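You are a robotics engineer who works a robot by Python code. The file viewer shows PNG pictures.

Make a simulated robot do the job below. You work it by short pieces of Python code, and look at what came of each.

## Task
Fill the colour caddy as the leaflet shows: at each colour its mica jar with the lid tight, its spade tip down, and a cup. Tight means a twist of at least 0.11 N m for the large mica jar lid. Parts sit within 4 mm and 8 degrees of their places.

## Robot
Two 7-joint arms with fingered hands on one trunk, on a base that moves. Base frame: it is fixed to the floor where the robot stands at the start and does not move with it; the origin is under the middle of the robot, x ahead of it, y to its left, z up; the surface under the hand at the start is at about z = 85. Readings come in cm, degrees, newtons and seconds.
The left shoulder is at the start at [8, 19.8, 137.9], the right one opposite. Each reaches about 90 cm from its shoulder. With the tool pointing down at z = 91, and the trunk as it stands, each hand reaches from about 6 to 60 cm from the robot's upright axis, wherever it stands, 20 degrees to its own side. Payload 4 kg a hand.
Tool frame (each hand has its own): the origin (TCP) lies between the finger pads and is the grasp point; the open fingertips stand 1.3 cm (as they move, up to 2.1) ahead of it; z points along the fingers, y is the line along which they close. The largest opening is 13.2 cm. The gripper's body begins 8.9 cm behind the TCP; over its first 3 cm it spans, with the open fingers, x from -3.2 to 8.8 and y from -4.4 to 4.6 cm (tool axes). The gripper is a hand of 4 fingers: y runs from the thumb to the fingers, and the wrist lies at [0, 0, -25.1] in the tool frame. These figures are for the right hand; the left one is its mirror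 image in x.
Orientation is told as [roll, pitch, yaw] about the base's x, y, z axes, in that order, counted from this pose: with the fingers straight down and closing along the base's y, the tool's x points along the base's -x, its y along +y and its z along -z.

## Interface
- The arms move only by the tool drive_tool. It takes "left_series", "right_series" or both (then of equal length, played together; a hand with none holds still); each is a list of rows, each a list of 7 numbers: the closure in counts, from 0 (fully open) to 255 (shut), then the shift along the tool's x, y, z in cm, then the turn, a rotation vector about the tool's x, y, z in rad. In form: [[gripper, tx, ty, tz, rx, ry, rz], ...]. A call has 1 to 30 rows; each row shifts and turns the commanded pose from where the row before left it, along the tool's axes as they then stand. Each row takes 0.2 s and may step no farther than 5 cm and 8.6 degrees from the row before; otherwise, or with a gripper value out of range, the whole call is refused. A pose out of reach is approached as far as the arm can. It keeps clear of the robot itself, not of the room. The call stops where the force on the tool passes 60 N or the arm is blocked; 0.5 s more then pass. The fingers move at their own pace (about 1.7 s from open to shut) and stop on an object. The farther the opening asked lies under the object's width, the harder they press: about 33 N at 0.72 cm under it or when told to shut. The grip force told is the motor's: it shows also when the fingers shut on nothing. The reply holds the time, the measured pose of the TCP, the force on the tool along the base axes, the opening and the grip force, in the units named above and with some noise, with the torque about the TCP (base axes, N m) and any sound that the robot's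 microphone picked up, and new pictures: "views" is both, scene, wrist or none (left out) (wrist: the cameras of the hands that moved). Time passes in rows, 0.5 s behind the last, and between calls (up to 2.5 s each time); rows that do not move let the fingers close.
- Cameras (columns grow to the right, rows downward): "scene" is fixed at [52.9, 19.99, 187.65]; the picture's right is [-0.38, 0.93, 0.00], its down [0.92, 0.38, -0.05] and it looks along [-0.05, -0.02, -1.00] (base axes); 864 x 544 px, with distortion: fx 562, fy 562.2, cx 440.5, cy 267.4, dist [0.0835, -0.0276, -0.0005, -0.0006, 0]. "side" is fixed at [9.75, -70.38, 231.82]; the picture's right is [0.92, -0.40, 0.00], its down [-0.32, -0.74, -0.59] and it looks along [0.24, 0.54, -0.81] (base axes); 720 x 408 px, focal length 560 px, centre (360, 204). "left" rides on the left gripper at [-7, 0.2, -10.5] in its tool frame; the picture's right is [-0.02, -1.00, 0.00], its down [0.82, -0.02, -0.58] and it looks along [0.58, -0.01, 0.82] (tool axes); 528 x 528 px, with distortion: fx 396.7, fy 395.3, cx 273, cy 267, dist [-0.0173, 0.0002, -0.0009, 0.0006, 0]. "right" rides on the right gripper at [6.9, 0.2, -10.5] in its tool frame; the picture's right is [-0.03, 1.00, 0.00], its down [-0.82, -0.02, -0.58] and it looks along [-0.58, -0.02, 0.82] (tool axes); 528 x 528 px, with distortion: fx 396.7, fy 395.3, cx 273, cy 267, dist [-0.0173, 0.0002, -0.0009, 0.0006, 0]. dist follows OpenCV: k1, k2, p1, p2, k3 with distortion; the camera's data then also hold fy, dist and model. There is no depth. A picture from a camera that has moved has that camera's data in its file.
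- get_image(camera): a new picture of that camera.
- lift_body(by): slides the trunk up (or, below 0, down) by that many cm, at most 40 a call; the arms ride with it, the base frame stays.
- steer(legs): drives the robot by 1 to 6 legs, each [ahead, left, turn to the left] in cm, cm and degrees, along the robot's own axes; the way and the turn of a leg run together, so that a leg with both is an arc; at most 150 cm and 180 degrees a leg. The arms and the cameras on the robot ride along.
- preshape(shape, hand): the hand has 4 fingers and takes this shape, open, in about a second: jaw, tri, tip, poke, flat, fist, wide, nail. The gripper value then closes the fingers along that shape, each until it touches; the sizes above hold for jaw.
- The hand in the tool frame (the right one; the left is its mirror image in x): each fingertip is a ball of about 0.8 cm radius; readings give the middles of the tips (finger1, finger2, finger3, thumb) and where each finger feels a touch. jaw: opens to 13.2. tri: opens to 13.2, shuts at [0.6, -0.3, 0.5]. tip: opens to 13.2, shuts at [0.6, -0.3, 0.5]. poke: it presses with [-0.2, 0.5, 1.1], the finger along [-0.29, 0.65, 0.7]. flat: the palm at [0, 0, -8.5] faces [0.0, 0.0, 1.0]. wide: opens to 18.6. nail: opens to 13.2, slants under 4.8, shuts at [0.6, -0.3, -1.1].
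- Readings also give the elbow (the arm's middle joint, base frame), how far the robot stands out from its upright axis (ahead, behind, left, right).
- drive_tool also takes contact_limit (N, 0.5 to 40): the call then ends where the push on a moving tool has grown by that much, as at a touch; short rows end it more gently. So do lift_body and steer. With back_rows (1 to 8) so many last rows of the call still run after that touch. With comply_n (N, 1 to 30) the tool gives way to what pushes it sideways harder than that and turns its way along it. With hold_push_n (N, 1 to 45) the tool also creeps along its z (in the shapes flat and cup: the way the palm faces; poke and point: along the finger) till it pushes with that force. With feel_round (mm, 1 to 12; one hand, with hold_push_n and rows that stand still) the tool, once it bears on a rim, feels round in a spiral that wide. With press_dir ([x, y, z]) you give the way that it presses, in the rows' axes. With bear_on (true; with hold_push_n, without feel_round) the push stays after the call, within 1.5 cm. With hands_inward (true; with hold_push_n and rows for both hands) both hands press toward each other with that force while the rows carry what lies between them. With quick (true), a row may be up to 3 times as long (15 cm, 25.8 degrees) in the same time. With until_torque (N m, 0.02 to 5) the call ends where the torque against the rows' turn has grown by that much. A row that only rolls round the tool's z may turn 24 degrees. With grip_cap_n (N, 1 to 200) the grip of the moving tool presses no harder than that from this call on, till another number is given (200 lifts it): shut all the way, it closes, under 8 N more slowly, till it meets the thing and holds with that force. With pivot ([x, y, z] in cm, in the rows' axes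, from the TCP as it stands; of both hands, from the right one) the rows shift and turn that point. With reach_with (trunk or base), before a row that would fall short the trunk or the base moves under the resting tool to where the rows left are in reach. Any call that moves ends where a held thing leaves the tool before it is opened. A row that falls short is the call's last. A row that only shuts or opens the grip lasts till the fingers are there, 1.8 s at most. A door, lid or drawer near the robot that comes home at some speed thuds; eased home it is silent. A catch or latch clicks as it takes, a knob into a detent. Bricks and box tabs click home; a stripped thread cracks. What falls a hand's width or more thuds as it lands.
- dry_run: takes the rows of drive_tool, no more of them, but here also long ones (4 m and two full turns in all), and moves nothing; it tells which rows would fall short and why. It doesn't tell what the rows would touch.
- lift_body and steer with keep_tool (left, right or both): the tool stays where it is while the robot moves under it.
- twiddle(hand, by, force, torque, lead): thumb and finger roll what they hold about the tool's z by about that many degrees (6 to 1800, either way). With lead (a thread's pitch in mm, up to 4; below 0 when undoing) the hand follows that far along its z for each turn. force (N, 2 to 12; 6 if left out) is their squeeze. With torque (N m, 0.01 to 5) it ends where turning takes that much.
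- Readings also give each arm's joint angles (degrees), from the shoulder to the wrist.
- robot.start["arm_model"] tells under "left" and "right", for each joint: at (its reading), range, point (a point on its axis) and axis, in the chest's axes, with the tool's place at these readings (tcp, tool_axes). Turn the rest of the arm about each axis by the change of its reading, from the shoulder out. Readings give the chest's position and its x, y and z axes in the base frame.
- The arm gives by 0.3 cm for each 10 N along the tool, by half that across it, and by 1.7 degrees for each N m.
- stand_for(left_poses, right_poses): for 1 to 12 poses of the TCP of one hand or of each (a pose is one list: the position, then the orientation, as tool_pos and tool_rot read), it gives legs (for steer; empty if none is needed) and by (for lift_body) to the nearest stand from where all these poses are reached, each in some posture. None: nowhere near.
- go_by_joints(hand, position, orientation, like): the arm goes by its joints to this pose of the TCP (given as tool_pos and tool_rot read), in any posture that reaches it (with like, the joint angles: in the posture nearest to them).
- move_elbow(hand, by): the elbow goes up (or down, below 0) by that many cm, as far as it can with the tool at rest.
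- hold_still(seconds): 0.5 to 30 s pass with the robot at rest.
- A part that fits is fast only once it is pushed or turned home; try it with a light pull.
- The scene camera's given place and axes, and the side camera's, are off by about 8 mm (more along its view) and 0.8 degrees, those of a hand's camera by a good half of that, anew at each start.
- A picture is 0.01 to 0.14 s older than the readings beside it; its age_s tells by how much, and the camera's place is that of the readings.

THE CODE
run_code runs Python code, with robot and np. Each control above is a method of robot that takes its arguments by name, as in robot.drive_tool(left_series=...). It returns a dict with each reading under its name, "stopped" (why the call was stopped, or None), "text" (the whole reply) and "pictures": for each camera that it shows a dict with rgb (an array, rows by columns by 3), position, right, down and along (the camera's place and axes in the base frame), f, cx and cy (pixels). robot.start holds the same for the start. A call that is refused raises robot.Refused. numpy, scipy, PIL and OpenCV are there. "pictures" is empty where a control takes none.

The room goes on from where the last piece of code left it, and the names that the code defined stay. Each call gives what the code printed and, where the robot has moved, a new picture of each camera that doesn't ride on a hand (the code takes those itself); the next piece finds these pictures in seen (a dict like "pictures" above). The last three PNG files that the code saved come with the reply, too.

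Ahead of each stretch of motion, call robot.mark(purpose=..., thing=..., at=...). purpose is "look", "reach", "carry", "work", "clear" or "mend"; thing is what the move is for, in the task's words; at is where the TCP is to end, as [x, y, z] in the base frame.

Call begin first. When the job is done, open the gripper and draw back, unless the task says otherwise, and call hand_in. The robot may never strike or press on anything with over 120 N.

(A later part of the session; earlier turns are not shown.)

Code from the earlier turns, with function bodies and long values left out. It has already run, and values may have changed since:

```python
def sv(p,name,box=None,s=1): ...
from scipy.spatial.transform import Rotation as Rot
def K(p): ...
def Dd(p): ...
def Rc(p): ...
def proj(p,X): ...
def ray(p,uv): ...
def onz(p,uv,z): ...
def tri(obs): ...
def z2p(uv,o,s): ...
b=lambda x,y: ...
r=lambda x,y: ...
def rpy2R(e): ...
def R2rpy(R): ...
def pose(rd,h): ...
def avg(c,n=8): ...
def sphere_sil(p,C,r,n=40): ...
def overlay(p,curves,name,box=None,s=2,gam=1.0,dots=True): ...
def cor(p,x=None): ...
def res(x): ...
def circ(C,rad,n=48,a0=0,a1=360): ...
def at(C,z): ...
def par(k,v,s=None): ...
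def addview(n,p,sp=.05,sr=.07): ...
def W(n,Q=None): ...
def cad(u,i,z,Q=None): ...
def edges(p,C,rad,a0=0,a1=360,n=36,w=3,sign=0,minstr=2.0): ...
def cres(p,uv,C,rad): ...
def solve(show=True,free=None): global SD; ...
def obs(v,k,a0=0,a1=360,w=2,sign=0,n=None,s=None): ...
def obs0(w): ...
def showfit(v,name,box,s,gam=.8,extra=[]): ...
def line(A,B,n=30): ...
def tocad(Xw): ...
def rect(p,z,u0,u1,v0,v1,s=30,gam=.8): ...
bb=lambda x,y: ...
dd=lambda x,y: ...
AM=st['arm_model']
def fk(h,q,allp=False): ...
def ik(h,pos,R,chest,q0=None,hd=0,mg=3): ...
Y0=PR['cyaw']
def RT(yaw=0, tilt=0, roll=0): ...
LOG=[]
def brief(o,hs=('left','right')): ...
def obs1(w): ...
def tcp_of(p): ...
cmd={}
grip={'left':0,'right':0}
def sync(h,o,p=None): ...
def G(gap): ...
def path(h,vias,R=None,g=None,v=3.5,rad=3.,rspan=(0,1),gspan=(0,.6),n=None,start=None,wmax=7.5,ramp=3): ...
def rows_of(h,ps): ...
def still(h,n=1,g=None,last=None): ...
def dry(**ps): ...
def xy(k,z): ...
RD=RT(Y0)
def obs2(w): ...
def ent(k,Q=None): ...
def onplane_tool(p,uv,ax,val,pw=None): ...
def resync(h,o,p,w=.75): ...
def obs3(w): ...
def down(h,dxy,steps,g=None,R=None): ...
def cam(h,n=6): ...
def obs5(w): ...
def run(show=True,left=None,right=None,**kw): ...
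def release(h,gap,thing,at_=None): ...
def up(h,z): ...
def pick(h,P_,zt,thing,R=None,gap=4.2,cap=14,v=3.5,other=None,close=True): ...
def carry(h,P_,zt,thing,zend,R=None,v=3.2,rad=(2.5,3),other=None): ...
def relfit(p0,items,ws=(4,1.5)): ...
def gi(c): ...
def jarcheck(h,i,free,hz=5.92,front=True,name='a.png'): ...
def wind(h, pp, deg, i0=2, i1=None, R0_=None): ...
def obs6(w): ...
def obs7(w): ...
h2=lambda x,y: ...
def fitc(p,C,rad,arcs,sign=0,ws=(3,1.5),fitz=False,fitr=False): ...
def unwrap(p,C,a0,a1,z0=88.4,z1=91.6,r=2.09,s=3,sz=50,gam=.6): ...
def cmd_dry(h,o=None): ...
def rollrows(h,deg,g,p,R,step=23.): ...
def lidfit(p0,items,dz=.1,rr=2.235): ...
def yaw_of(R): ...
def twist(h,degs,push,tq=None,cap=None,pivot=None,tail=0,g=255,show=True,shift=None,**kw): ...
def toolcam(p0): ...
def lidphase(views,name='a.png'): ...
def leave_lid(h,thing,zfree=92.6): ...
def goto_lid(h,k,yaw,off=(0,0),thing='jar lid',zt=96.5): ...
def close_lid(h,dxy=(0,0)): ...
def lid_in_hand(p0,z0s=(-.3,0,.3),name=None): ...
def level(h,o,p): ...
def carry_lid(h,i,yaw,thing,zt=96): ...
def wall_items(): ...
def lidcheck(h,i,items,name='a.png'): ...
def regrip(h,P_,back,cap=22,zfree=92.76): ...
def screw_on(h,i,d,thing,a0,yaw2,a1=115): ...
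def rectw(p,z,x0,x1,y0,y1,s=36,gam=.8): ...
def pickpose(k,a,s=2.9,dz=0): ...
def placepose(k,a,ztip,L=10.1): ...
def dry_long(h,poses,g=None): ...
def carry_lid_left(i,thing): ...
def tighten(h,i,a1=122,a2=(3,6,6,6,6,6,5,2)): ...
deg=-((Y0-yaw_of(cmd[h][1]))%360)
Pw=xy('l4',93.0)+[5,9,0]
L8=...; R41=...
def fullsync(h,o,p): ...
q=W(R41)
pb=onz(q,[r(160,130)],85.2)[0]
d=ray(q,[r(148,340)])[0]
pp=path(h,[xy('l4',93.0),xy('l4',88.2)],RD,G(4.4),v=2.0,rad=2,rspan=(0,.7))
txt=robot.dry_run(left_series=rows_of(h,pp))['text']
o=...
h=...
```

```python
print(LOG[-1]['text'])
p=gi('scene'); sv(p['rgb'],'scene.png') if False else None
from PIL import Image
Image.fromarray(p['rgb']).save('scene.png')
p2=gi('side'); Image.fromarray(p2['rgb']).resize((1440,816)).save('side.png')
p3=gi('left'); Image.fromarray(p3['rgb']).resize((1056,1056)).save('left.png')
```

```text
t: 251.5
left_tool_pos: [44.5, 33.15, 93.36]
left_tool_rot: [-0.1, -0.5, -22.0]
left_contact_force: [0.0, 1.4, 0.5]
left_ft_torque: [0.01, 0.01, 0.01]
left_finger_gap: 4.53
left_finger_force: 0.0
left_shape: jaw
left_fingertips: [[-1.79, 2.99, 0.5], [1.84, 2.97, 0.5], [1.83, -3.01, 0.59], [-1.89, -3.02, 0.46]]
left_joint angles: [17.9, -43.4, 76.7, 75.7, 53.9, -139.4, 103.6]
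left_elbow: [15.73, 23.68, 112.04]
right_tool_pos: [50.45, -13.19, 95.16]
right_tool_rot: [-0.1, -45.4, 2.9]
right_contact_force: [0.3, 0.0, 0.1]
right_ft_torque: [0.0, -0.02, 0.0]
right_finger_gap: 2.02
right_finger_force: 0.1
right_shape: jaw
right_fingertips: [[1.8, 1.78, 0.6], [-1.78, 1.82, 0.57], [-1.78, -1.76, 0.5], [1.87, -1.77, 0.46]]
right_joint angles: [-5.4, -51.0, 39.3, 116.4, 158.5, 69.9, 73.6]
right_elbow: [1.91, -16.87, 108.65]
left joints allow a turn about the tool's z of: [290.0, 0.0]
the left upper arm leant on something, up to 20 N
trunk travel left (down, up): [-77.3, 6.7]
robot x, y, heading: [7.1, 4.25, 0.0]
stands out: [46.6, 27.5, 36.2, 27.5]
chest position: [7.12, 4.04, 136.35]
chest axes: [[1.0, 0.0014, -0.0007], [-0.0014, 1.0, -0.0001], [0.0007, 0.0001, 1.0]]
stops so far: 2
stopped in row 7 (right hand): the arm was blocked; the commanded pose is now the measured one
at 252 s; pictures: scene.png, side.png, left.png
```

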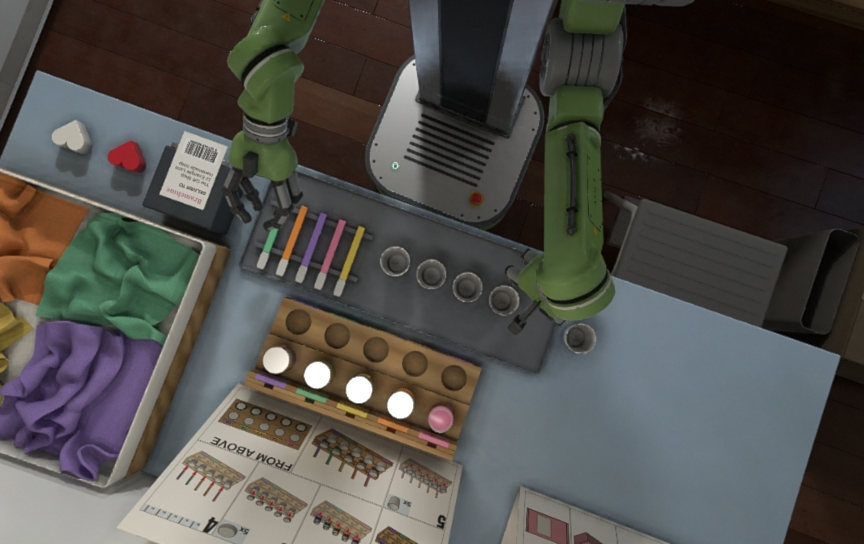

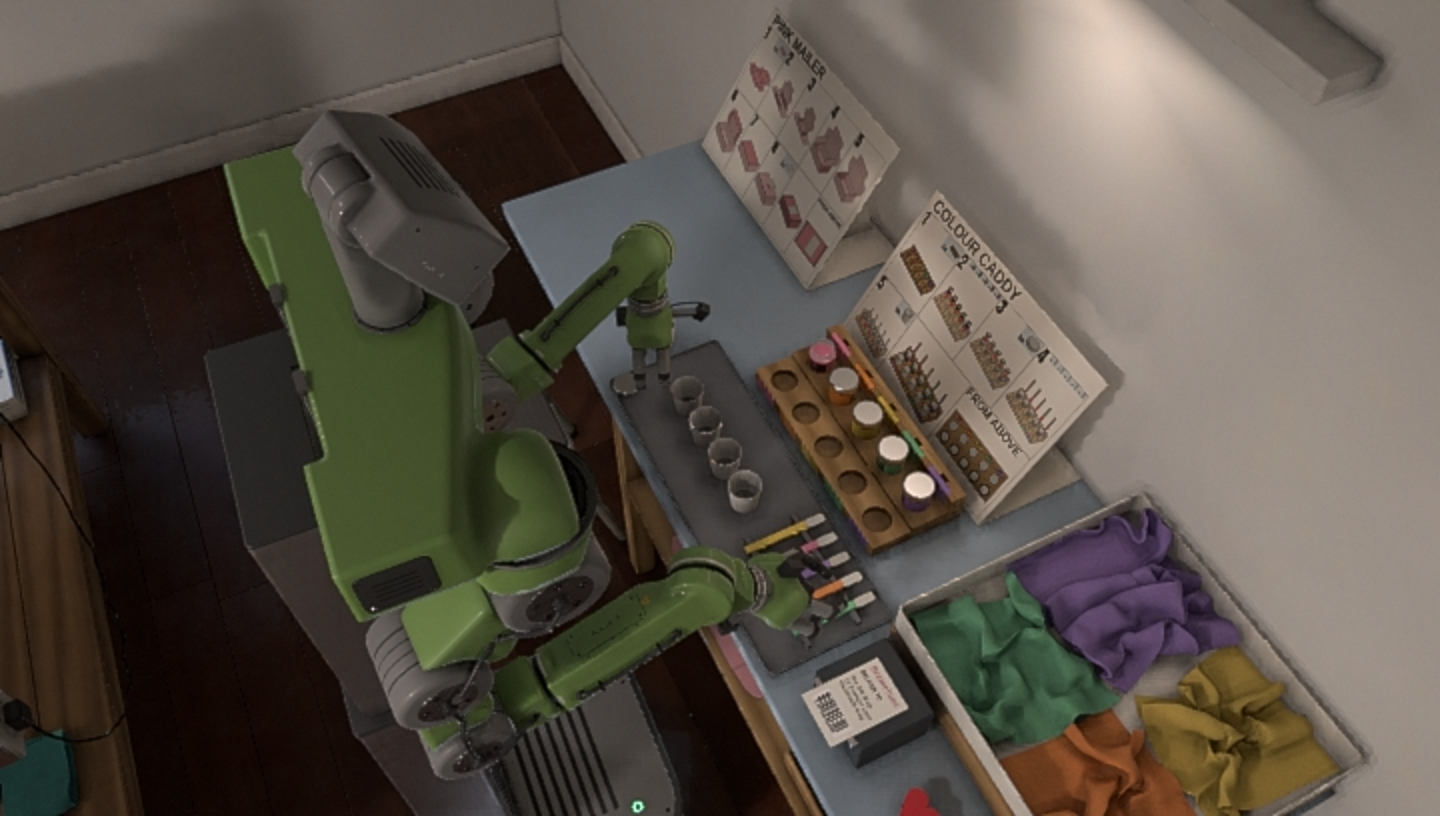

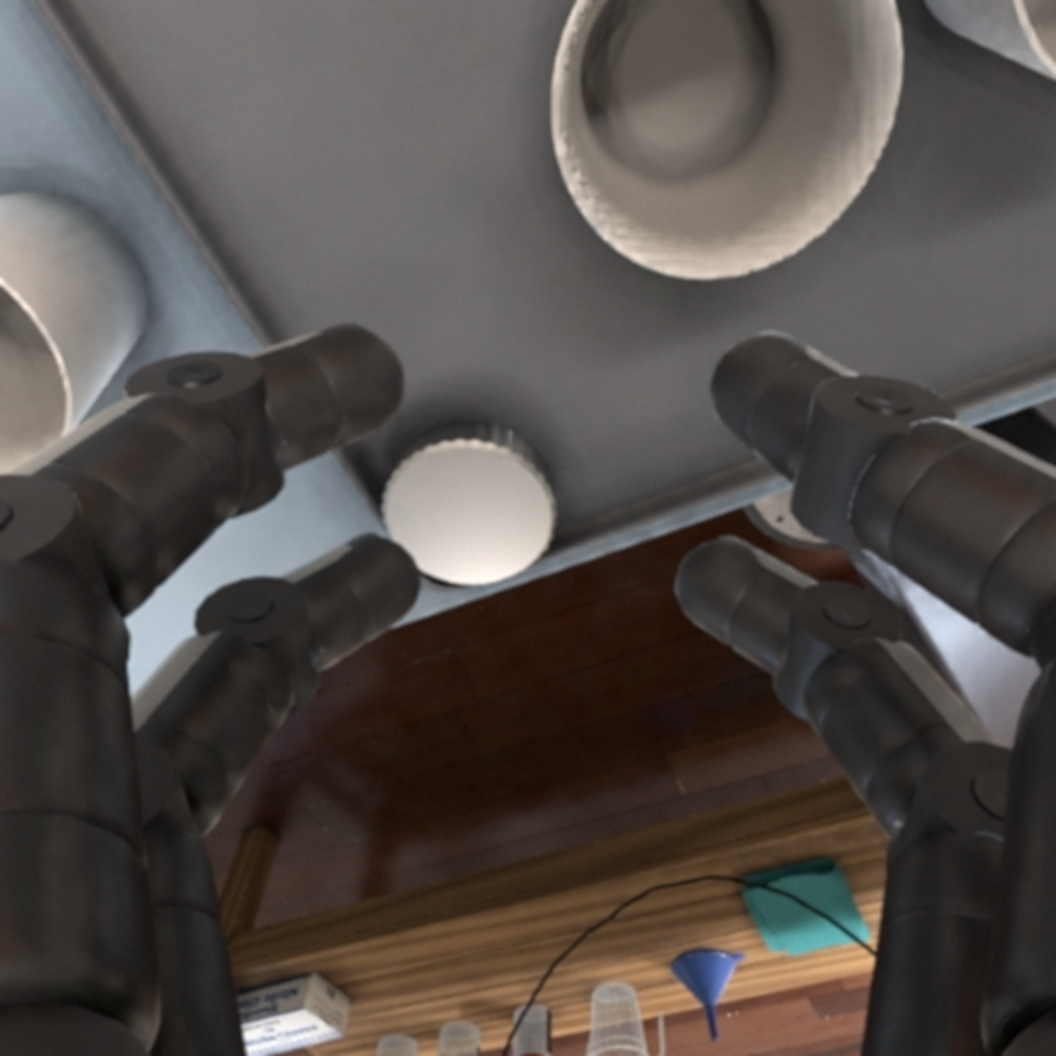

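```python
import json
print(json.dumps(robot.start['arm_model']['left'],default=lambda x:np.round(x,2).tolist()))
for o in LOG:
    if 'left_joint angles' in o and o.get('left_tool_pos') is not None:
        q=o['left_joint angles']
        print(o['t'],np.round(o['left_tool_pos'],1),np.round(q).astype(int),np.round(o['left_elbow'],1),np.round(o['chest position'],1), 'LEANT' if 'leant' in o['text'] else '', o['stopped'] or '')
```

```text
56.4 [50.8 45.2 98.7] [  22  -39   83   69   60 -148  128] [ 23.4  34.3 115.4] [ 12.1  13.  138.2]  
59.1 [61.1 43.2 94. ] [  14  -13   67   52   49 -134  128] [ 31.3  35.4 114.4] [ 12.2  13.  137.8]  
62.0 [61.2 43.3 91.3] [  14  -12   62   52   46 -128  124] [ 31.4  35.4 114.1] [ 12.2  13.  137.8]  
65.5 [70.9 19.1 95.2] [ -15   17   55   26   41 -121  149] [ 41.   27.1 119.8] [ 12.2  12.8 137.8]  
68.7 [71.1 19.3 92.6] [ -15   17   51   26   39 -116  146] [ 41.2  26.9 119.1] [ 12.2  12.8 137.8]  stopped in row 13 (left hand): the force on the tool changed by as much as was asked; the commanded pose now lies on the row's line, as far along as the tool got
70.0 [71.1 19.2 92.6] [ -15   17   51   26   39 -116  146] [ 41.2  26.9 119.1] [ 12.2  12.8 137.8]  
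72.8 [43.5 35.1 95.4] [   6  -68   86   86   48 -131  135] [ 12.9  32.2 116.2] [ 12.1  13.  137.7]  
74.9 [43.3 35.2 95.3] [   6  -68   86   86   48 -131  134] [ 13.1  32.  116.2] [ 12.1  13.1 137.7]  
77.5 [43.3 35.2 95.3] [   6  -68   86   86   48 -131  134] [ 13.1  32.  116.2] [ 12.1  13.1 137.7]  stopped in row 10 (right hand): the force on the tool changed by as much as was asked; the commanded pose now lies on the row's line, as far along as the tool got
79.4 [43.3 35.2 95.3] [   6  -68   86   86   48 -131  134] [ 13.1  32.  116.2] [ 12.1  13.1 137.7]  
83.0 [43.4 35.2 95.2] [   6  -68   85   86   48 -131  134] [ 13.   32.2 116.5] [ 12.3  13.  137.7]  
84.6 [43.5 35.2 95.2] [   6  -68   86   86   48 -131  134] [ 13.   31.8 116.3] [ 12.3  13.  137.7]  stopped in row 5 (right hand): the force on the tool changed by as much as was asked; the commanded pose now lies on the row's line, as far along as the tool got
86.5 [43.5 35.2 95.2] [   6  -68   86   86   48 -131  134] [ 13.   31.8 116.3] [ 12.   13.  137.7]  
91.2 [43.5 35.2 95.2] [   6  -68   86   86   48 -131  134] [ 13.   31.8 116.3] [ 11.9  12.9 137.7]  
97.7 [43.4 35.2 95.2] [   6  -68   85   86   48 -131  134] [ 13.   31.8 116.3] [ 12.3  13.  137.8]  
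106.8 [43.3 35.2 95.2] [   6  -68   86   86   48 -131  135] [ 13.   31.8 116.3] [ 12.   13.1 137.7]  stopped in row 30 (right hand): the torque grew by the amount asked; the commanded pose is now the measured one
110.1 [43.3 35.2 95.2] [   6  -68   85   86   48 -131  134] [ 13.   31.8 116.3] [ 12.1  13.  137.7]  
112.2 [43.5 35.2 95.2] [   6  -68   86   86   48 -131  134] [ 13.   31.8 116.3] [ 12.1  13.  137.7]  stopped in row 7 (right hand): the torque grew by the amount asked; the commanded pose is now the measured one
114.8 [43.2 35.3 95.2] [   6  -68   85   86   48 -131  134] [ 12.8  32.2 116.4] [ 11.4  13.1 137.7]  
119.3 [43.4 35.3 95.1] [   6  -68   85   86   48 -131  134] [ 13.1  32.  116.5] [ 12.2  13.  137.7]  
123.2 [43.1 35.3 95.2] [   6  -68   85   86   48 -131  134] [ 13.   31.9 116.7] [ 11.6  13.1 137.7]  
124.5 [43.  35.2 95.2] [   6  -68   85   86   48 -131  134] [ 13.   31.9 116.7] [ 11.6  13.  137.7]  
128.6 [43.5 35.2 95.1] [   6  -68   85   86   48 -131  134] [ 12.8  32.  116.5] [ 12.2  13.  137.6]  
131.3 [43.1 35.2 95.3] [   6  -68   85   86   48 -131  134] [ 13.   31.9 116.5] [ 11.7  13.2 137.7]  
132.8 [43.5 35.2 95.2] [   6  -68   85   87   48 -131  134] [ 13.   32.  116.3] [ 12.2  12.9 137.7]  
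139.7 [43.5 35.2 95.2] [   6  -68   85   86   48 -131  134] [ 13.   32.  116.4] [ 12.1  13.  137.7]  
141.4 [43.4 35.2 95.2] [   6  -68   85   86   48 -131  134] [ 13.   32.  116.4] [ 12.1  13.  137.7]  stopped in row 6 (right hand): the force on the tool changed by as much as was asked; the commanded pose now lies on the row's line, as far along as the tool got
142.9 [43.5 35.3 95.2] [   6  -68   85   86   48 -131  134] [ 13.   32.  116.4] [ 12.1  13.  137.7]  
146.6 [43.5 35.2 95.2] [   6  -68   85   86   48 -131  134] [ 12.8  31.8 116.6] [ 12.2  12.9 137.6]  
149.0 [43.5 35.2 95.1] [   6  -68   85   86   48 -131  134] [ 12.8  31.8 116.6] [ 12.2  12.9 137.6]  stopped in row 10 (right hand): the force on the tool changed by as much as was asked; the commanded pose now lies on the row's line, as far along as the tool got
155.5 [43.4 35.2 95.2] [   6  -68   85   86   48 -131  134] [ 13.1  31.9 116.3] [ 11.9  13.  137.7]  
161.6 [43.5 35.2 95.1] [   6  -68   85   86   48 -131  134] [ 12.8  32.  116.7] [ 12.2  13.  137.7]  
164.5 [43.5 35.2 95.2] [   6  -68   85   86   48 -131  134] [ 13.1  32.1 116.2] [ 12.2  13.  137.8]  
167.2 [43.2 35.3 95.2] [   6  -68   85   86   48 -131  134] [ 13.1  32.1 116.4] [ 11.7  13.1 137.7]  
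168.8 [43.4 35.1 95.1] [   6  -68   85   87   48 -131  134] [ 13.   32.  116.2] [ 12.2  13.  137.7]  
175.6 [43.4 35.1 95. ] [   6  -68   85   86   48 -131  134] [ 12.9  32.1 116.3] [ 11.9  13.  137.6]  
178.1 [43.4 35.1 95. ] [   6  -68   85   86   48 -131  134] [ 12.9  32.1 116.3] [ 11.9  13.  137.6]  stopped in row 9 (right hand): the force on the tool changed by as much as was asked; the commanded pose now lies on the row's line, as far along as the tool got
179.8 [43.4 35.1 95. ] [   6  -68   85   86   48 -131  134] [ 12.9  32.1 116.3] [ 11.9  13.  137.6]  
183.2 [43.4 35.1 95. ] [   6  -68   85   87   48 -131  134] [ 12.7  31.8 116.4] [ 12.2  13.1 137.7]  
184.9 [43.4 35.1 95. ] [   6  -68   85   86   48 -131  134] [ 13.   32.3 116.4] [ 12.2  13.1 137.7]  stopped in row 6 (right hand): the force on the tool changed by as much as was asked; the commanded pose now lies on the row's line, as far along as the tool got
191.4 [43.4 35.1 95.1] [   6  -68   85   86   48 -131  134] [ 13.   32.3 116.4] [ 12.   13.  137.6]  
197.5 [43.4 35.1 95. ] [   6  -68   85   87   48 -131  134] [ 13.   32.  115.9] [ 12.2  13.1 137.7]  
200.4 [43.4 35.1 95. ] [   6  -68   85   86   48 -131  134] [ 13.2  32.1 116.7] [ 12.1  13.  137.7]  
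203.0 [43.2 35.2 95.1] [   6  -68   85   86   48 -131  134] [ 13.   32.  116.6] [ 11.8  13.1 137.6]  
204.2 [43.2 35.2 95.1] [   6  -68   85   86   48 -131  134] [ 13.   31.7 116.3] [ 11.8  13.1 137.6]  
205.9 [43.4 35.2 95.2] [   6  -68   85   87   48 -131  134] [ 13.1  31.9 116.5] [ 12.2  13.1 137.6]  
209.1 [43.3 35.2 95.2] [   6  -68   85   86   48 -131  134] [ 13.1  32.1 116.3] [ 12.   13.  137.6]  
211.6 [42.2 28.6 87.5] [ -10  -55   62   92   42 -122  145] [ 11.9  34.3 111.8] [ 12.   13.  137.4]  
213.9 [42.4 28.6 86.8] [ -10  -54   61   91   41 -121  144] [ 12.1  34.2 111.1] [ 12.   13.  137.4]  stopped in row 9 (left hand): the force on the tool changed by as much as was asked; the commanded pose now lies on the row's line, as far along as the tool got
215.4 [42.4 28.6 86.8] [ -10  -54   61   91   41 -121  144] [ 12.1  34.2 111.1] [ 12.   13.  137.4]  
219.5 [71.  19.3 94.4] [ -15   18   49   32   43 -123  150] [ 41.2  27.3 118.3] [ 12.1  12.9 137.4]  
222.2 [71.  19.3 93.1] [ -15   18   48   32   41 -121  149] [ 41.2  27.2 117.8] [ 12.1  12.9 137.4]  stopped in row 11 (left hand): the force on the tool changed by as much as was asked; the commanded pose now lies on the row's line, as far along as the tool got
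228.7 [71.2 19.2 92.6] [ -15   27   18   59   48 -132 -164] [ 41.5  27.  113.6] [ 12.1  13.  137.5]  
234.8 [71.  19.2 92.8] [ -15   16   57   20   38 -115  125] [ 41.2  27.  119.7] [ 12.2  13.1 137.3]  
237.8 [71.1 19.2 92.6] [ -15   19   45   34   41 -121    4] [ 41.   27.  117.1] [ 12.   12.9 137.3]  
240.8 [71.2 19.2 92.2] [ -15   20   40   39   41 -121  -36] [ 41.1  27.  116.3] [ 11.5  12.9 137.4]  
242.5 [70.9 19.3 92.5] [ -15   19   42   38   43 -123  -35] [ 41.   27.1 116.1] [ 12.2  12.9 137.4]  
247.1 [53.4 37.6 93.8] [   9  -39   81   64   50 -135   77] [ 23.2  33.3 114. ] [ 12.   13.  136.9]  stopped in row 20 (left hand): the arm was blocked (arm near the robot's body); the commanded pose is now the measured one
249.8 [48.5 28.6 93.9] [   9  -35   75   70   55 -140   82] [ 18.6  24.3 112.4] [  7.    3.7 136.7]  
251.5 [44.5 33.2 93.4] [  18  -43   77   76   54 -139  104] [ 15.7  23.7 112. ] [  7.1   4.  136.4] LEANT stopped in row 7 (right hand): the arm was blocked; the commanded pose is now the measured one
at 252 s; pictures: none, as the robot has not moved
```

```python
ps=W(avg('scene',6)); pd=W(avg('side',6))
def rrect(cx,cy,z,a=27.5,r=12):
    t=np.linspace(0,2*np.pi,120); c,s=np.cos(t),np.sin(t)
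    return np.c_[cx+np.sign(c)*(a-r)+r*c, cy+np.sign(s)*(a-r)+r*s, np.full_like(t,z)]
ch=np.array(LOG[-1]['chest position'])
PL=fk('left',LOG[-1]['left_joint angles'],True)[2]+ch; PRr=fk('right',LOG[-1]['right_joint angles'],True)[2]+ch
overlay(ps,[rrect(7.1,4.2,25),PL],'a.png',(340,0,864,400),2.4,.5)
overlay(pd,[rrect(7.1,4.2,25),PL,PRr],'b.png',(80,100,420,408),3.4,.5)
print(PL,PRr)
for z in (0,20,40,60,80):
    print(z,[np.round(onz(ps,np.array(uv),z)[:2]) for uv in [(612,197),(640,198),(608,245),(785,238)]])
```

```text
[[ 14.93  23.71 146.39]
 [ 14.95  23.72 136.38]
 [  3.98  20.18 124.16]
 [ 15.64  23.94 112.12]
 [ 25.54  27.14 111.91]
 [ 44.2   33.16 118.7 ]
 [ 44.27  33.14 111.7 ]] [[ 14.93 -15.79 146.37]
 [ 14.95 -15.79 136.36]
 [  1.97 -17.01 125.77]
 [  2.11 -16.99 108.6 ]
 [ 12.43 -16.01 107.61]
 [ 32.4  -14.13 112.9 ]
 [ 37.38 -13.9  107.98]]
0 [array([[-1., 58.,  0.]]), array([[-4., 66.,  0.]]), array([[14., 62.,  0.]]), array([[ -9., 114.,   0.]])]
20 [array([[ 5., 54., 20.]]), array([[ 2., 61., 20.]]), array([[18., 58., 20.]]), array([[ -2., 104.,  20.]])]
40 [array([[11., 50., 40.]]), array([[ 8., 56., 40.]]), array([[23., 53., 40.]]), array([[ 4., 94., 40.]])]
60 [array([[16., 46., 60.]]), array([[14., 51., 60.]]), array([[27., 49., 60.]]), array([[11., 84., 60.]])]
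80 [array([[22., 42., 80.]]), array([[20., 47., 80.]]), array([[31., 44., 80.]]), array([[18., 74., 80.]])]
at 252 s; pictures: a.png, b.png
```

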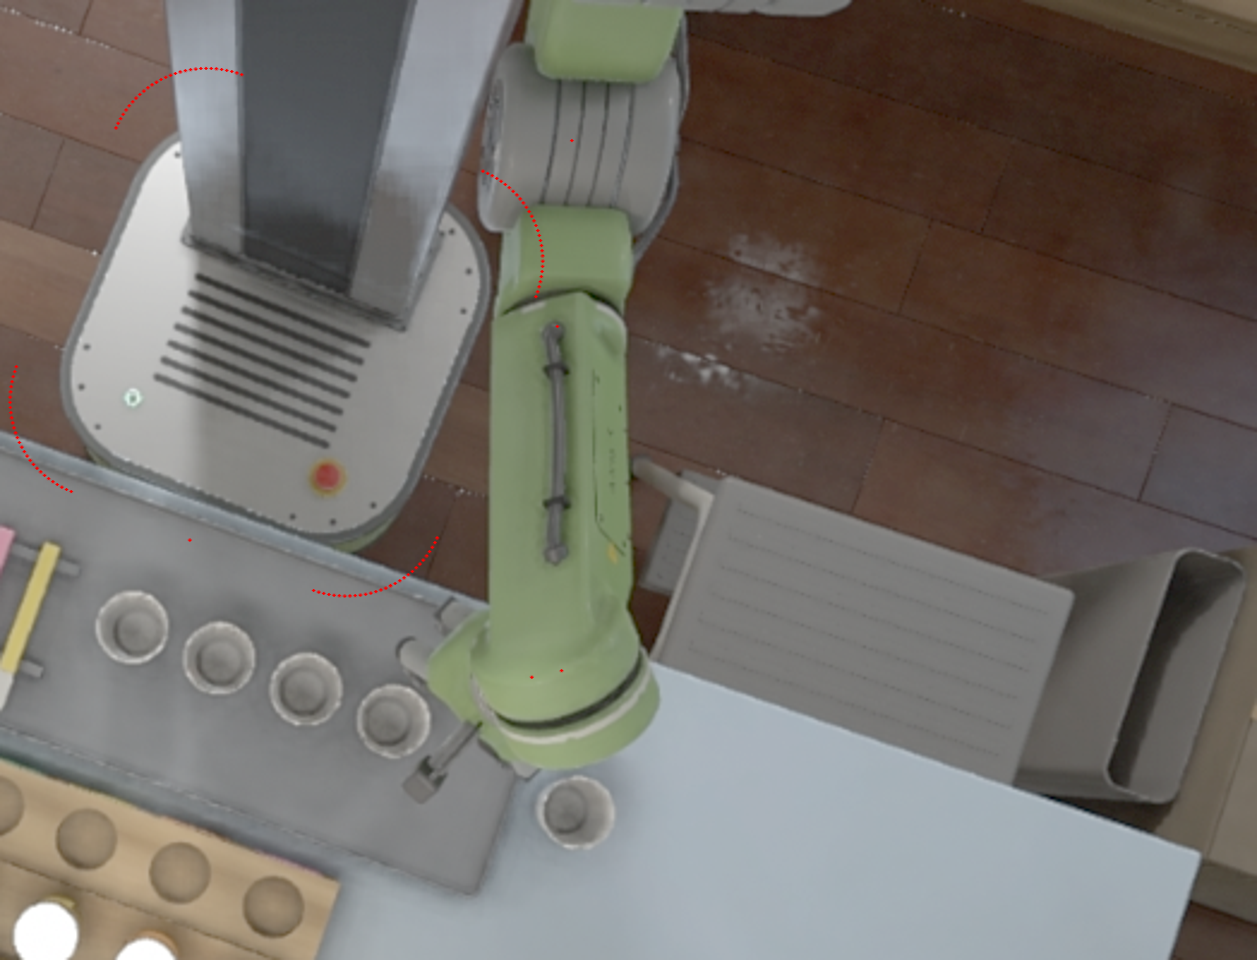

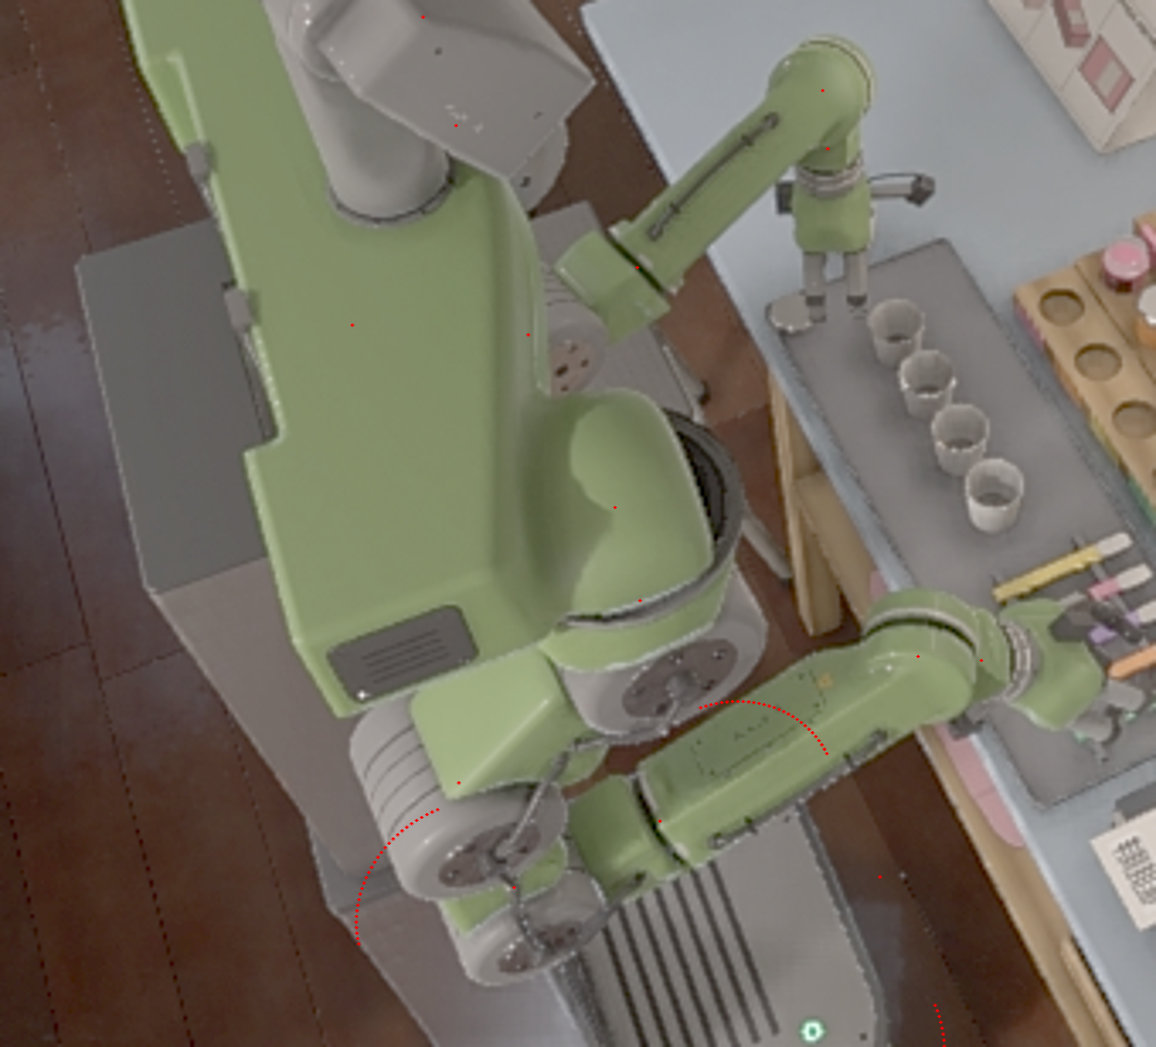

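```python
o=LOG[-1]
for h in ('left','right'): fullsync(h,o,cam(h))
def colgap(h,q):
    # clearance of the joint-3 drum to the column corner (chest frame), rough
    pts=fk(h,q,True)[2]; sg=1 if h=='left' else -1
    c=pts[2][:2]*[1,sg]; a=np.radians(q[0]*sg); u=np.array([np.cos(a),np.sin(a)]); v=np.array([-u[1],u[0]])
    best=99
    for s in np.linspace(-5.5,5.5,12):
        for t in np.linspace(-5,5,11):
            p=c+s*u+t*v; dx=p[0]+8; dy=p[1]-12.3
            best=min(best,np.hypot(max(dx,0),max(dy,0)) if max(dx,dy)>0 else max(dx,dy))
    return round(best,1)
for nm,q in [('start',AM['left']['at']),('now',o['left_joint angles']),('72.8',[6,-68,86,86,48,-131,135]),('247',[9,-39,81,64,50,-135,77]),('211',[-10,-55,62,92,42,-122,145])]: print(nm,colgap('left',q))
# drift check
q,e,el=ik('left',o['left_tool_pos'],pose(o,'left')[1],np.array(o['chest position']),LOG[-2]['left_joint angles']); print('pred',np.round(q,1),'seen',o['left_joint angles'])
ch=np.array(o['chest position'])
for q2 in (-40,-30,-20,-10,0):
    q0=np.array(o['left_joint angles']); q0[1]=q2; q0[2]=76.7-(q2+43.4)*1.7; q0[3]=75.7+(q2+43.4)*.7
    q,e,el=ik('left',cmd['left'][0],cmd['left'][1],ch,q0); 
    q_,e_,el_=ik('left',[40.9,36.7,86.8],RT(-45),ch,q)
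    print(q2,np.round(q),round(e,2),np.round(el,1),colgap('left',q),'->',np.round(q_),round(e_,2),np.round(el_,1),colgap('left',q_))
print(robot.dry_run(left_series=[[grip['left'],1,0,0,0,0,0]])['text'])
print(RD,yaw_of(RD))
```

```text
left cam tcp [44.58 33.24 93.39] [ -0.07  -0.47 -22.12]
left cmd [44.6  33.12 93.41] measured [44.54 33.19 93.38]
right cam tcp [ 50.42 -13.29  95.11] [ -0.11 -45.37   2.94]
right cmd [ 50.47 -13.18  95.27] measured [ 50.43 -13.24  95.13]
start 0.7
now 0.3
72.8 0.2
247 0.8
211 5.0
pred [  18.   -44.7   79.3   73.    52.2 -137.   101.8] seen [17.9, -43.4, 76.7, 75.7, 53.9, -139.4, 103.6]
-40 [  18.  -41.   73.   78.   56. -142.  105.] 0.0 [ 16.   24.  111.5] 0.8 -> [  27.  -36.   53.   87.   48. -132.   67.] 0.0 [ 13.7  23.1 107.8] 2.1
-30 [  18.  -35.   64.   85.   62. -149.  111.] 0.0 [ 16.4  24.2 109.7] 2.2 -> [  27.  -29.   40.   96.   53. -138.   71.] 0.0 [ 14.   23.2 105.9] 3.9
-20 [  18.  -30.   54.   92.   69. -158.  119.] 0.0 [ 16.9  24.4 108. ] 3.6 -> [  27.  -20.   25.  107.   58. -145.   76.] 0.0 [ 14.3  23.4 104.1] 6.3
-10 [  18.  -28.   52.   93.   71. -160.  121.] 0.0 [ 17.1  24.4 107.7] 3.9 -> [  27.  -17.   20.  110.   59. -147.   78.] 0.0 [ 14.4  23.4 103.7] 7.0
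0 [  18.  -28.   51.   94.   72. -161.  122.] 0.0 [ 17.1  24.4 107.6] 4.0 -> [  27.  -17.   19.  110.   60. -147.   78.] 0.0 [ 14.4  23.5 103.6] 7.2
every row is in reach
left fingertips at the last pose, as now bent (base frame): [[46.4, 35.6, 92.9], [43.1, 36.9, 92.9], [40.8, 31.4, 92.9], [44.3, 30.0, 92.9]]
[[-1.   -0.05  0.  ]
 [-0.05  1.    0.  ]
 [ 0.    0.   -1.  ]] 2.592343035178042
at 252 s; pictures: scene, side
```

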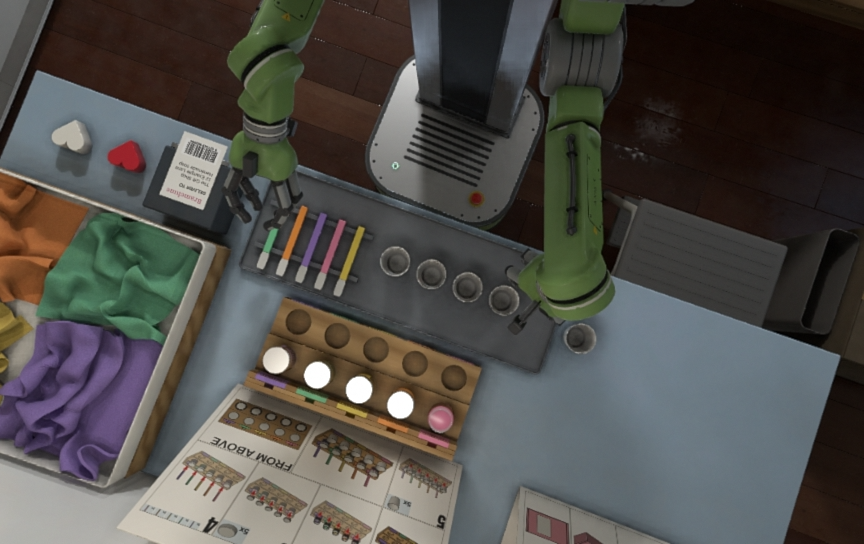

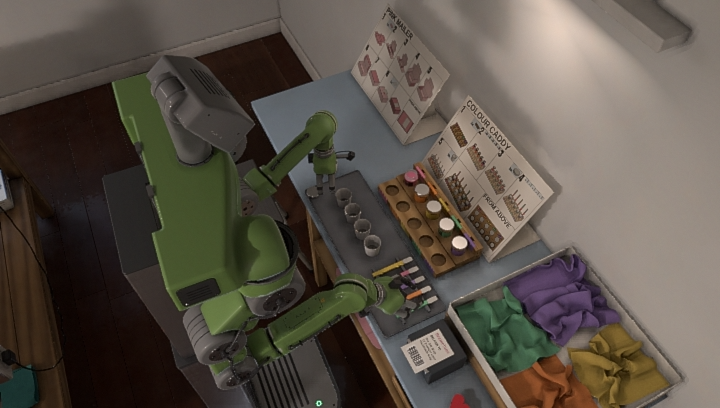

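```python
def colgap(h,q):
    pts=fk(h,q,True)[2]; sg=1 if h=='left' else -1
    c=pts[2][:2]*[1,sg]; a=np.radians(q[0]); u=np.array([np.cos(a),np.sin(a)]); v=np.array([-u[1],u[0]])
    best=99
    for s in np.linspace(-5.5,5.5,12):
        for t in np.linspace(-5,5,11):
            p=c+s*u+t*v; dx=p[0]+8; dy=p[1]-12.3
            best=min(best,np.hypot(max(dx,0),max(dy,0)) if max(dx,dy)>0 else max(dx,dy))
    return round(float(best),1)
def simq(h,pp,o=None):
    o=LOG[-1] if o is None else o
    q=np.array(o[h+'_joint angles']); ch=np.array(o['chest position']); out=[]
    for g,p,R in pp:
        q,e,el=ik(h,p,R,ch,q); out.append((q,e,colgap(h,q)))
    print(h,'end q',np.round(q),'max err',round(max(x[1] for x in out),2),'min column gap',min(x[2] for x in out),'q range',np.round(np.min([x[0] for x in out],0)),np.round(np.max([x[0] for x in out],0)))
    return out
robot.mark(purpose='mend',thing='lid for the pink mica jar',at=list(cmd['left'][0]))
o=robot.move_elbow(hand='left',by=-3.5); LOG.append(o); brief(o); print(o['left_elbow'],o['chest position'],colgap('left',o['left_joint angles']),colgap('right',o['right_joint angles']))
p=cam('left'); fullsync('left',o,p)
pl=W(p)
C,_,uv,e=fitc(pl,ent('l4')[0],ent('l4')[1],[(0,360)],0,ws=(4,2,1.5)); print(ent('l4'),C,e)
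overlay(pl,[circ(*ent('l4')),uv],'a.png',(130,130,400,340),4,.7)
```

```text
t 252.2 stopped None
left pos [44.51, 33.14, 93.37] rot [-0.1, -0.5, -22.1] F [-0.2, -0.1, 0.0] T [0.02, 0.01, 0.04] gap 4.53 grip 0.0
   tips [[-1.79, 2.99, 0.5], [1.84, 2.97, 0.5], [1.83, -3.01, 0.59], [-1.89, -3.02, 0.46]] q [17.8, -43.3, 76.7, 75.6, 53.9, -139.4, 103.5]
right pos [50.44, -13.19, 95.16] rot [-0.1, -45.4, 2.9] F [0.4, -0.4, -0.4] T [0.02, -0.02, -0.01] gap 2.02 grip 0.1
   tips [[1.8, 1.78, 0.6], [-1.78, 1.82, 0.57], [-1.78, -1.76, 0.5], [1.87, -1.77, 0.46]] q [-5.4, -50.9, 39.3, 116.4, 158.5, 69.9, 73.7]
  > stops so far: 2
[15.73, 23.68, 112.04] [7.11, 4.04, 136.35] 0.4 4.0
left cam tcp [44.53 33.2  93.41] [ -0.06  -0.51 -22.25]
left cmd [44.6  33.12 93.41] measured [44.52 33.17 93.39]
(array([40.91, 36.73, 86.53]), np.float64(2.221654837148926)) [40.9  36.67 86.53] 0.18656689818350047
at 252 s; pictures: scene, side, a.png
```

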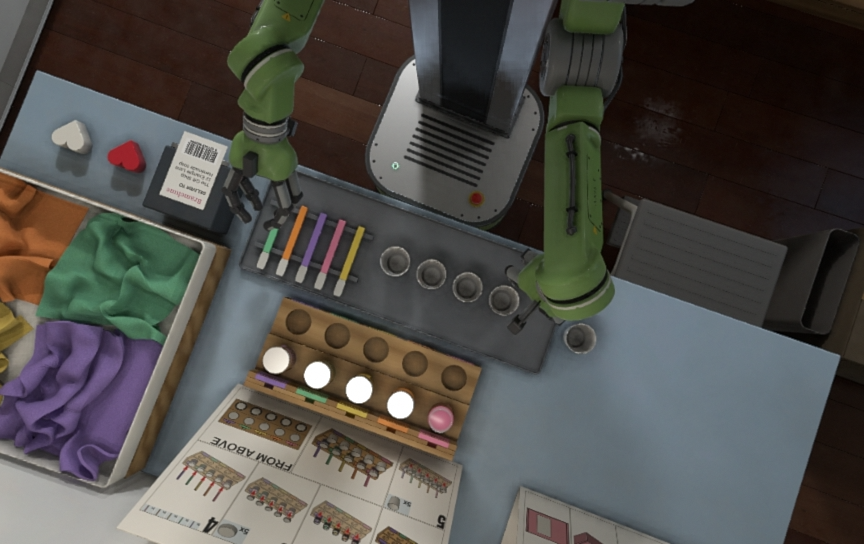

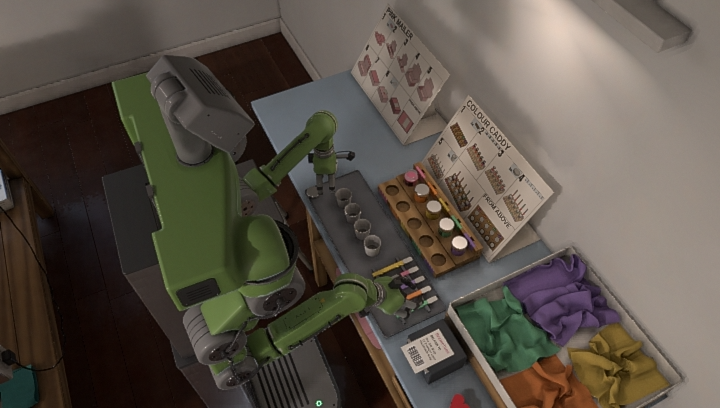

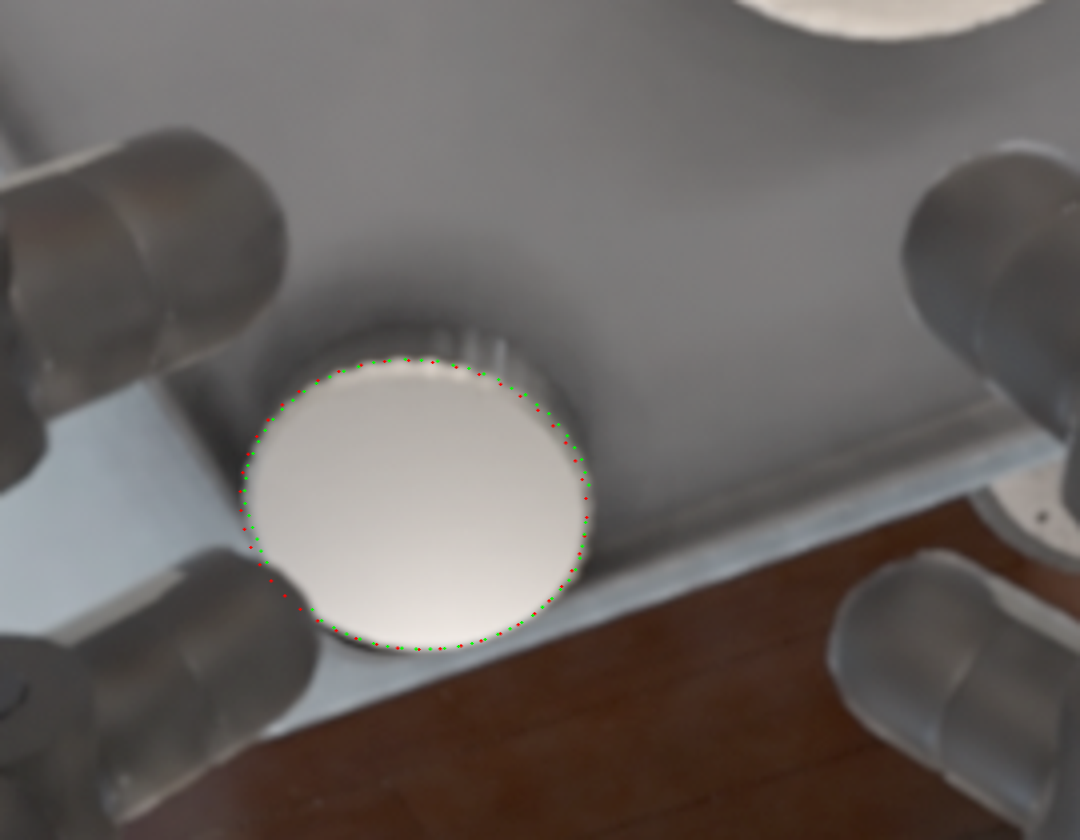

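```python
print(LOG[-1]['text'])
o=LOG[-1]; ch=np.array(o['chest position'])
for dz in (0,3,4.5,6):
    print('--- trunk +',dz)
    q=np.array(o['left_joint angles']); qr=np.array(o['right_joint angles'])
    for s in np.linspace(0,1,6):
        q,e,el=ik('left',cmd['left'][0],cmd['left'][1],ch+[0,0,dz*s],q); qr,er,_=ik('right',cmd['right'][0],cmd['right'][1],ch+[0,0,dz*s],qr)
    oo={'left_joint angles':q,'right_joint angles':qr,'chest position':ch+[0,0,dz]}
    print(np.round(q),colgap('left',q),np.round(qr),round(er,2))
    pp=path('left',[[41.5,36.2,91.5],[40.9,36.7,89.5],[40.9,36.7,87.6]],RD,v=1.5)
    out=simq('left',pp,oo); oo['left_joint angles']=out[-1][0]
    pp=path('left',[[42,34,93],cad(-6,4,96.2),cad(0,4,96),cad(0,4,92.5)],RT(Y0+10),v=3,start=pp[-1])
    out=simq('left',pp,oo)
    for k in ('green','yellow'):
        P_,R_=pickpose(k,45); q_,e_,_=ik('right',P_,R_,ch+[0,0,dz],qr); print(k,np.round(q_),round(e_,2),colgap('right',q_))
```

```text
t: 252.2
left_tool_pos: [44.51, 33.14, 93.37]
left_tool_rot: [-0.1, -0.5, -22.1]
left_contact_force: [-0.2, -0.1, 0.0]
left_ft_torque: [0.02, 0.01, 0.04]
left_finger_gap: 4.53
left_finger_force: 0.0
left_shape: jaw
left_fingertips: [[-1.79, 2.99, 0.5], [1.84, 2.97, 0.5], [1.83, -3.01, 0.59], [-1.89, -3.02, 0.46]]
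left_joint angles: [17.8, -43.3, 76.7, 75.6, 53.9, -139.4, 103.5]
left_elbow: [15.73, 23.68, 112.04]
right_tool_pos: [50.44, -13.19, 95.16]
right_tool_rot: [-0.1, -45.4, 2.9]
right_contact_force: [0.4, -0.4, -0.4]
right_ft_torque: [0.02, -0.02, -0.01]
right_finger_gap: 2.02
right_finger_force: 0.1
right_shape: jaw
right_fingertips: [[1.8, 1.78, 0.6], [-1.78, 1.82, 0.57], [-1.78, -1.76, 0.5], [1.87, -1.77, 0.46]]
right_joint angles: [-5.4, -50.9, 39.3, 116.4, 158.5, 69.9, 73.7]
right_elbow: [1.91, -16.87, 108.65]
trunk travel left (down, up): [-77.3, 6.7]
robot x, y, heading: [7.1, 4.25, 0.0]
stands out: [46.6, 27.5, 36.2, 27.5]
chest position: [7.11, 4.04, 136.35]
chest axes: [[1.0, 0.0014, -0.0006], [-0.0014, 1.0, -0.0001], [0.0006, 0.0001, 1.0]]
stops so far: 2
--- trunk + 0
[  18.  -43.   76.   75.   54. -139.  103.] 0.5 [ -6. -51.  39. 116. 158.  70.  74.] 0.0
left end q [  27.  -44.   68.   77.   45. -126.  111.] max err 0.0 min column gap 0.1 q range [  19.  -46.   68.   76.   45. -139.  104.] [  27.  -43.   76.   79.   53. -126.  111.]
left end q [   3.   29.   40.   25.   38. -115.  138.] max err 0.0 min column gap -0.2 q range [   3.  -48.   40.   25.   38. -137.  113.] [  26.   29.   81.   78.   52. -115.  144.]
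green [ -6. -40.  20. 116. 161.  60.  78.] 0.01 4.1
yellow [-44. -37.  34. 100. 128.  75. 116.] 0.0 11.4
--- trunk + 3
[  18.  -40.   70.   76.   50. -133.   99.] 1.0 [ -6. -49.  36. 113. 160.  64.  76.] 0.0
left end q [  27.  -41.   62.   77.   41. -120.  107.] max err 0.0 min column gap 0.6 q range [  19.  -43.   62.   76.   41. -133.  100.] [  27.  -41.   70.   78.   49. -120.  107.]
left end q [   3.   30.   35.   25.   35. -110.  135.] max err 0.01 min column gap 0.3 q range [   3.  -45.   35.   25.   35. -132.  109.] [  26.   30.   74.   77.   48. -110.  141.]
green [ -6. -23. -12. 128. 161.  57.  80.] 0.12 5.2
yellow [-44. -35.  30.  97. 128.  70. 120.] 0.0 11.4
--- trunk + 4.5
[  18.  -39.   67.   76.   48. -130.   97.] 1.3 [ -6. -48.  34. 111. 161.  61.  77.] 0.01
left end q [  27.  -40.   59.   76.   40. -118.  106.] max err 0.0 min column gap 0.9 q range [  19.  -42.   59.   76.   40. -130.   98.] [  27.  -39.   67.   78.   47. -118.  106.]
left end q [   3.   32.   32.   25.   34. -107.  134.] max err 0.01 min column gap 0.5 q range [   3.  -43.   32.   25.   34. -129.  108.] [  26.   32.   71.   77.   47. -107.  140.]
green [ -7. -22. -12. 125. 161.  53.  82.] 0.21 5.2
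yellow [-44. -33.  28.  95. 128.  68. 123.] 0.0 11.4
--- trunk + 6
[  18.  -38.   64.   76.   46. -127.   95.] 1.5 [ -6. -41.  22. 116. 161.  61.  77.] 0.01
left end q [  27.  -38.   57.   75.   38. -115.  104.] max err 0.0 min column gap 1.1 q range [  19.  -40.   57.   75.   38. -127.   96.] [  27.  -38.   64.   77.   45. -115.  104.]
left end q [   3.   33.   28.   24.   33. -104.  132.] max err 0.01 min column gap 0.8 q range [   3.  -42.   28.   24.   33. -127.  106.] [  26.   33.   68.   76.   45. -104.  138.]
green [ -7. -22. -12. 122. 161.  50.  84.] 0.28 5.3
yellow [-44. -27.  17.  99. 128.  67. 123.] 0.0 11.4
at 252 s; pictures: none, as the robot has not moved
```

```python
o=LOG[-1]; ch=np.array(o['chest position']); qn=np.array(o['left_joint angles'])
T=np.array([40.9,36.7,91.6])
for q2 in (-25,-15):
    q0=qn.copy(); q0[1]=q2; q0[2]=76.7-(q2+43.4)*1.7; q0[3]=75.7+(q2+43.4)*.7
    qt,e,el=ik('left',T,RD,ch,q0,mg=7); print(np.round(qt,1),e,el,colgap('left',qt))
    for s in np.linspace(0,1,6):
        q=qn+(qt-qn)*s; t,R=fk('left',q); print('  ',np.round(t+ch,1),R2rpy(R),colgap('left',q))
    oo={'left_joint angles':qt,'chest position':ch}
    pp=path('left',[[40.9,36.7,87.6],[42,34,87.6],[42,34,86.8],[42,34,93],cad(-6,4,96.2),cad(0,4,96),cad(0,4,92.5)],RT(Y0+10),v=2,rad=.5,start=(100,T,RD)); _=simq('left',pp,oo)
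```

```text
[  26.6  -36.4   57.3   91.3   59.5 -147.2  125.6] 0.000185099007791328 [ 14.44  23.46 108.46] 2.1
   [44.5 33.  93.6] [  0.03  -0.59 -22.34] 0.4
   [43.8 33.8 93.1] [ -0.06  -0.46 -17.33] 0.8
   [43.1 34.6 92.7] [ -0.11  -0.33 -12.33] 1.0
   [42.4 35.3 92.3] [-0.12 -0.2  -7.34] 1.4
   [41.7 36.  91.9] [-0.08 -0.09 -2.37] 1.7
   [40.9 36.7 91.6] [ 0.   -0.    2.59] 2.1
left end q [   3.   32.   28.   39.   42. -122.  142.] max err 0.01 min column gap 1.7 q range [   3.  -38.   28.   39.   42. -150.  120.] [  27.   32.   64.   93.   62. -122.  152.]
[  26.6  -29.6   46.1   99.2   67.  -156.1  133.1] 0.0019361412386403698 [ 14.93  23.71 106.69] 3.7
   [44.5 33.  93.6] [  0.03  -0.59 -22.34] 0.4
   [43.8 33.7 93. ] [ -0.29  -0.4  -17.23] 1.0
   [43.1 34.5 92.6] [ -0.45  -0.22 -12.19] 1.7
   [42.4 35.2 92.2] [-0.44 -0.07 -7.21] 2.4
   [41.6 35.9 91.8] [-0.29  0.02 -2.28] 3.0
   [40.9 36.7 91.6] [ 0.   -0.    2.59] 3.7
left end q [   3.   35.   18.   48.   45. -126.  144.] max err 0.01 min column gap 3.2 q range [   3.  -31.   18.   48.   45. -160.  125.] [  27.   35.   54.  102.   71. -126.  158.]
at 252 s; pictures: none, as the robot has not moved
```

```python
T=np.array([40.9,36.7,89.6])
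q0=qn.copy(); q2=-12; q0[1]=q2; q0[2]=76.7-(q2+43.4)*1.7; q0[3]=75.7+(q2+43.4)*.7
qt,e,el=ik('left',T,RD,ch,q0,mg=8); print(np.round(qt,1),e,colgap('left',qt))
robot.mark(purpose='reach',thing='lid for the pink mica jar',at=list(T))
try:
    o=robot.go_by_joints(hand='left',position=[float(x) for x in T],orientation=[0,0,2.6],like=[float(x) for x in qt]); LOG.append(o); brief(o,['left'])
    print(o['chest position'],colgap('left',o['left_joint angles']))
    cmd['left']=(T,RD); p=cam('left'); fullsync('left',o,p); pl=W(p)
    C,_,uv,e=fitc(pl,ent('l4')[0],ent('l4')[1],[(0,360)],0,ws=(4,2,1.5)); print(C,e)
    overlay(pl,[circ(*ent('l4')),uv],'a.png',(130,110,420,360),3.6,.7)
except robot.Refused as ex: print('refused',ex)
```

```text
[  26.6  -24.8   36.   103.3   63.9 -152.5  129.9] 0.0009109434092622215 4.9
t 253.3 stopped stopped (left hand): the arm was blocked (upper arm on the robot's body); the commanded pose is now the measured one
left pos [44.21, 33.71, 92.88] rot [-0.1, -0.5, -19.0] F [0.8, -1.0, 0.7] T [-0.02, -0.02, -0.01] gap 4.53 grip 0.1
   tips [[-1.79, 2.99, 0.5], [1.84, 2.97, 0.5], [1.83, -3.01, 0.59], [-1.89, -3.02, 0.46]] q [18.8, -43.5, 76.1, 75.6, 52.9, -138.0, 104.8]
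  > the left upper arm leant on something, up to 60 N
  > hardest press of base, trunk or arm so far: 55 N
  > stops so far: 3
  > stopped (left hand): the arm was blocked (upper arm on the robot's body); the commanded pose is now the measured one
[7.11, 4.04, 136.35] 0.3
left cam tcp [44.34 33.75 92.93] [ -0.04  -0.51 -19.07]
left cmd [44.35 33.54 92.91] measured [44.28 33.73 92.9 ]
[40.96 36.78 86.53] 0.22755006488502347
at 253 s; hardest press of base, trunk or arm so far: 55 N; pictures: scene, side, a.png
```

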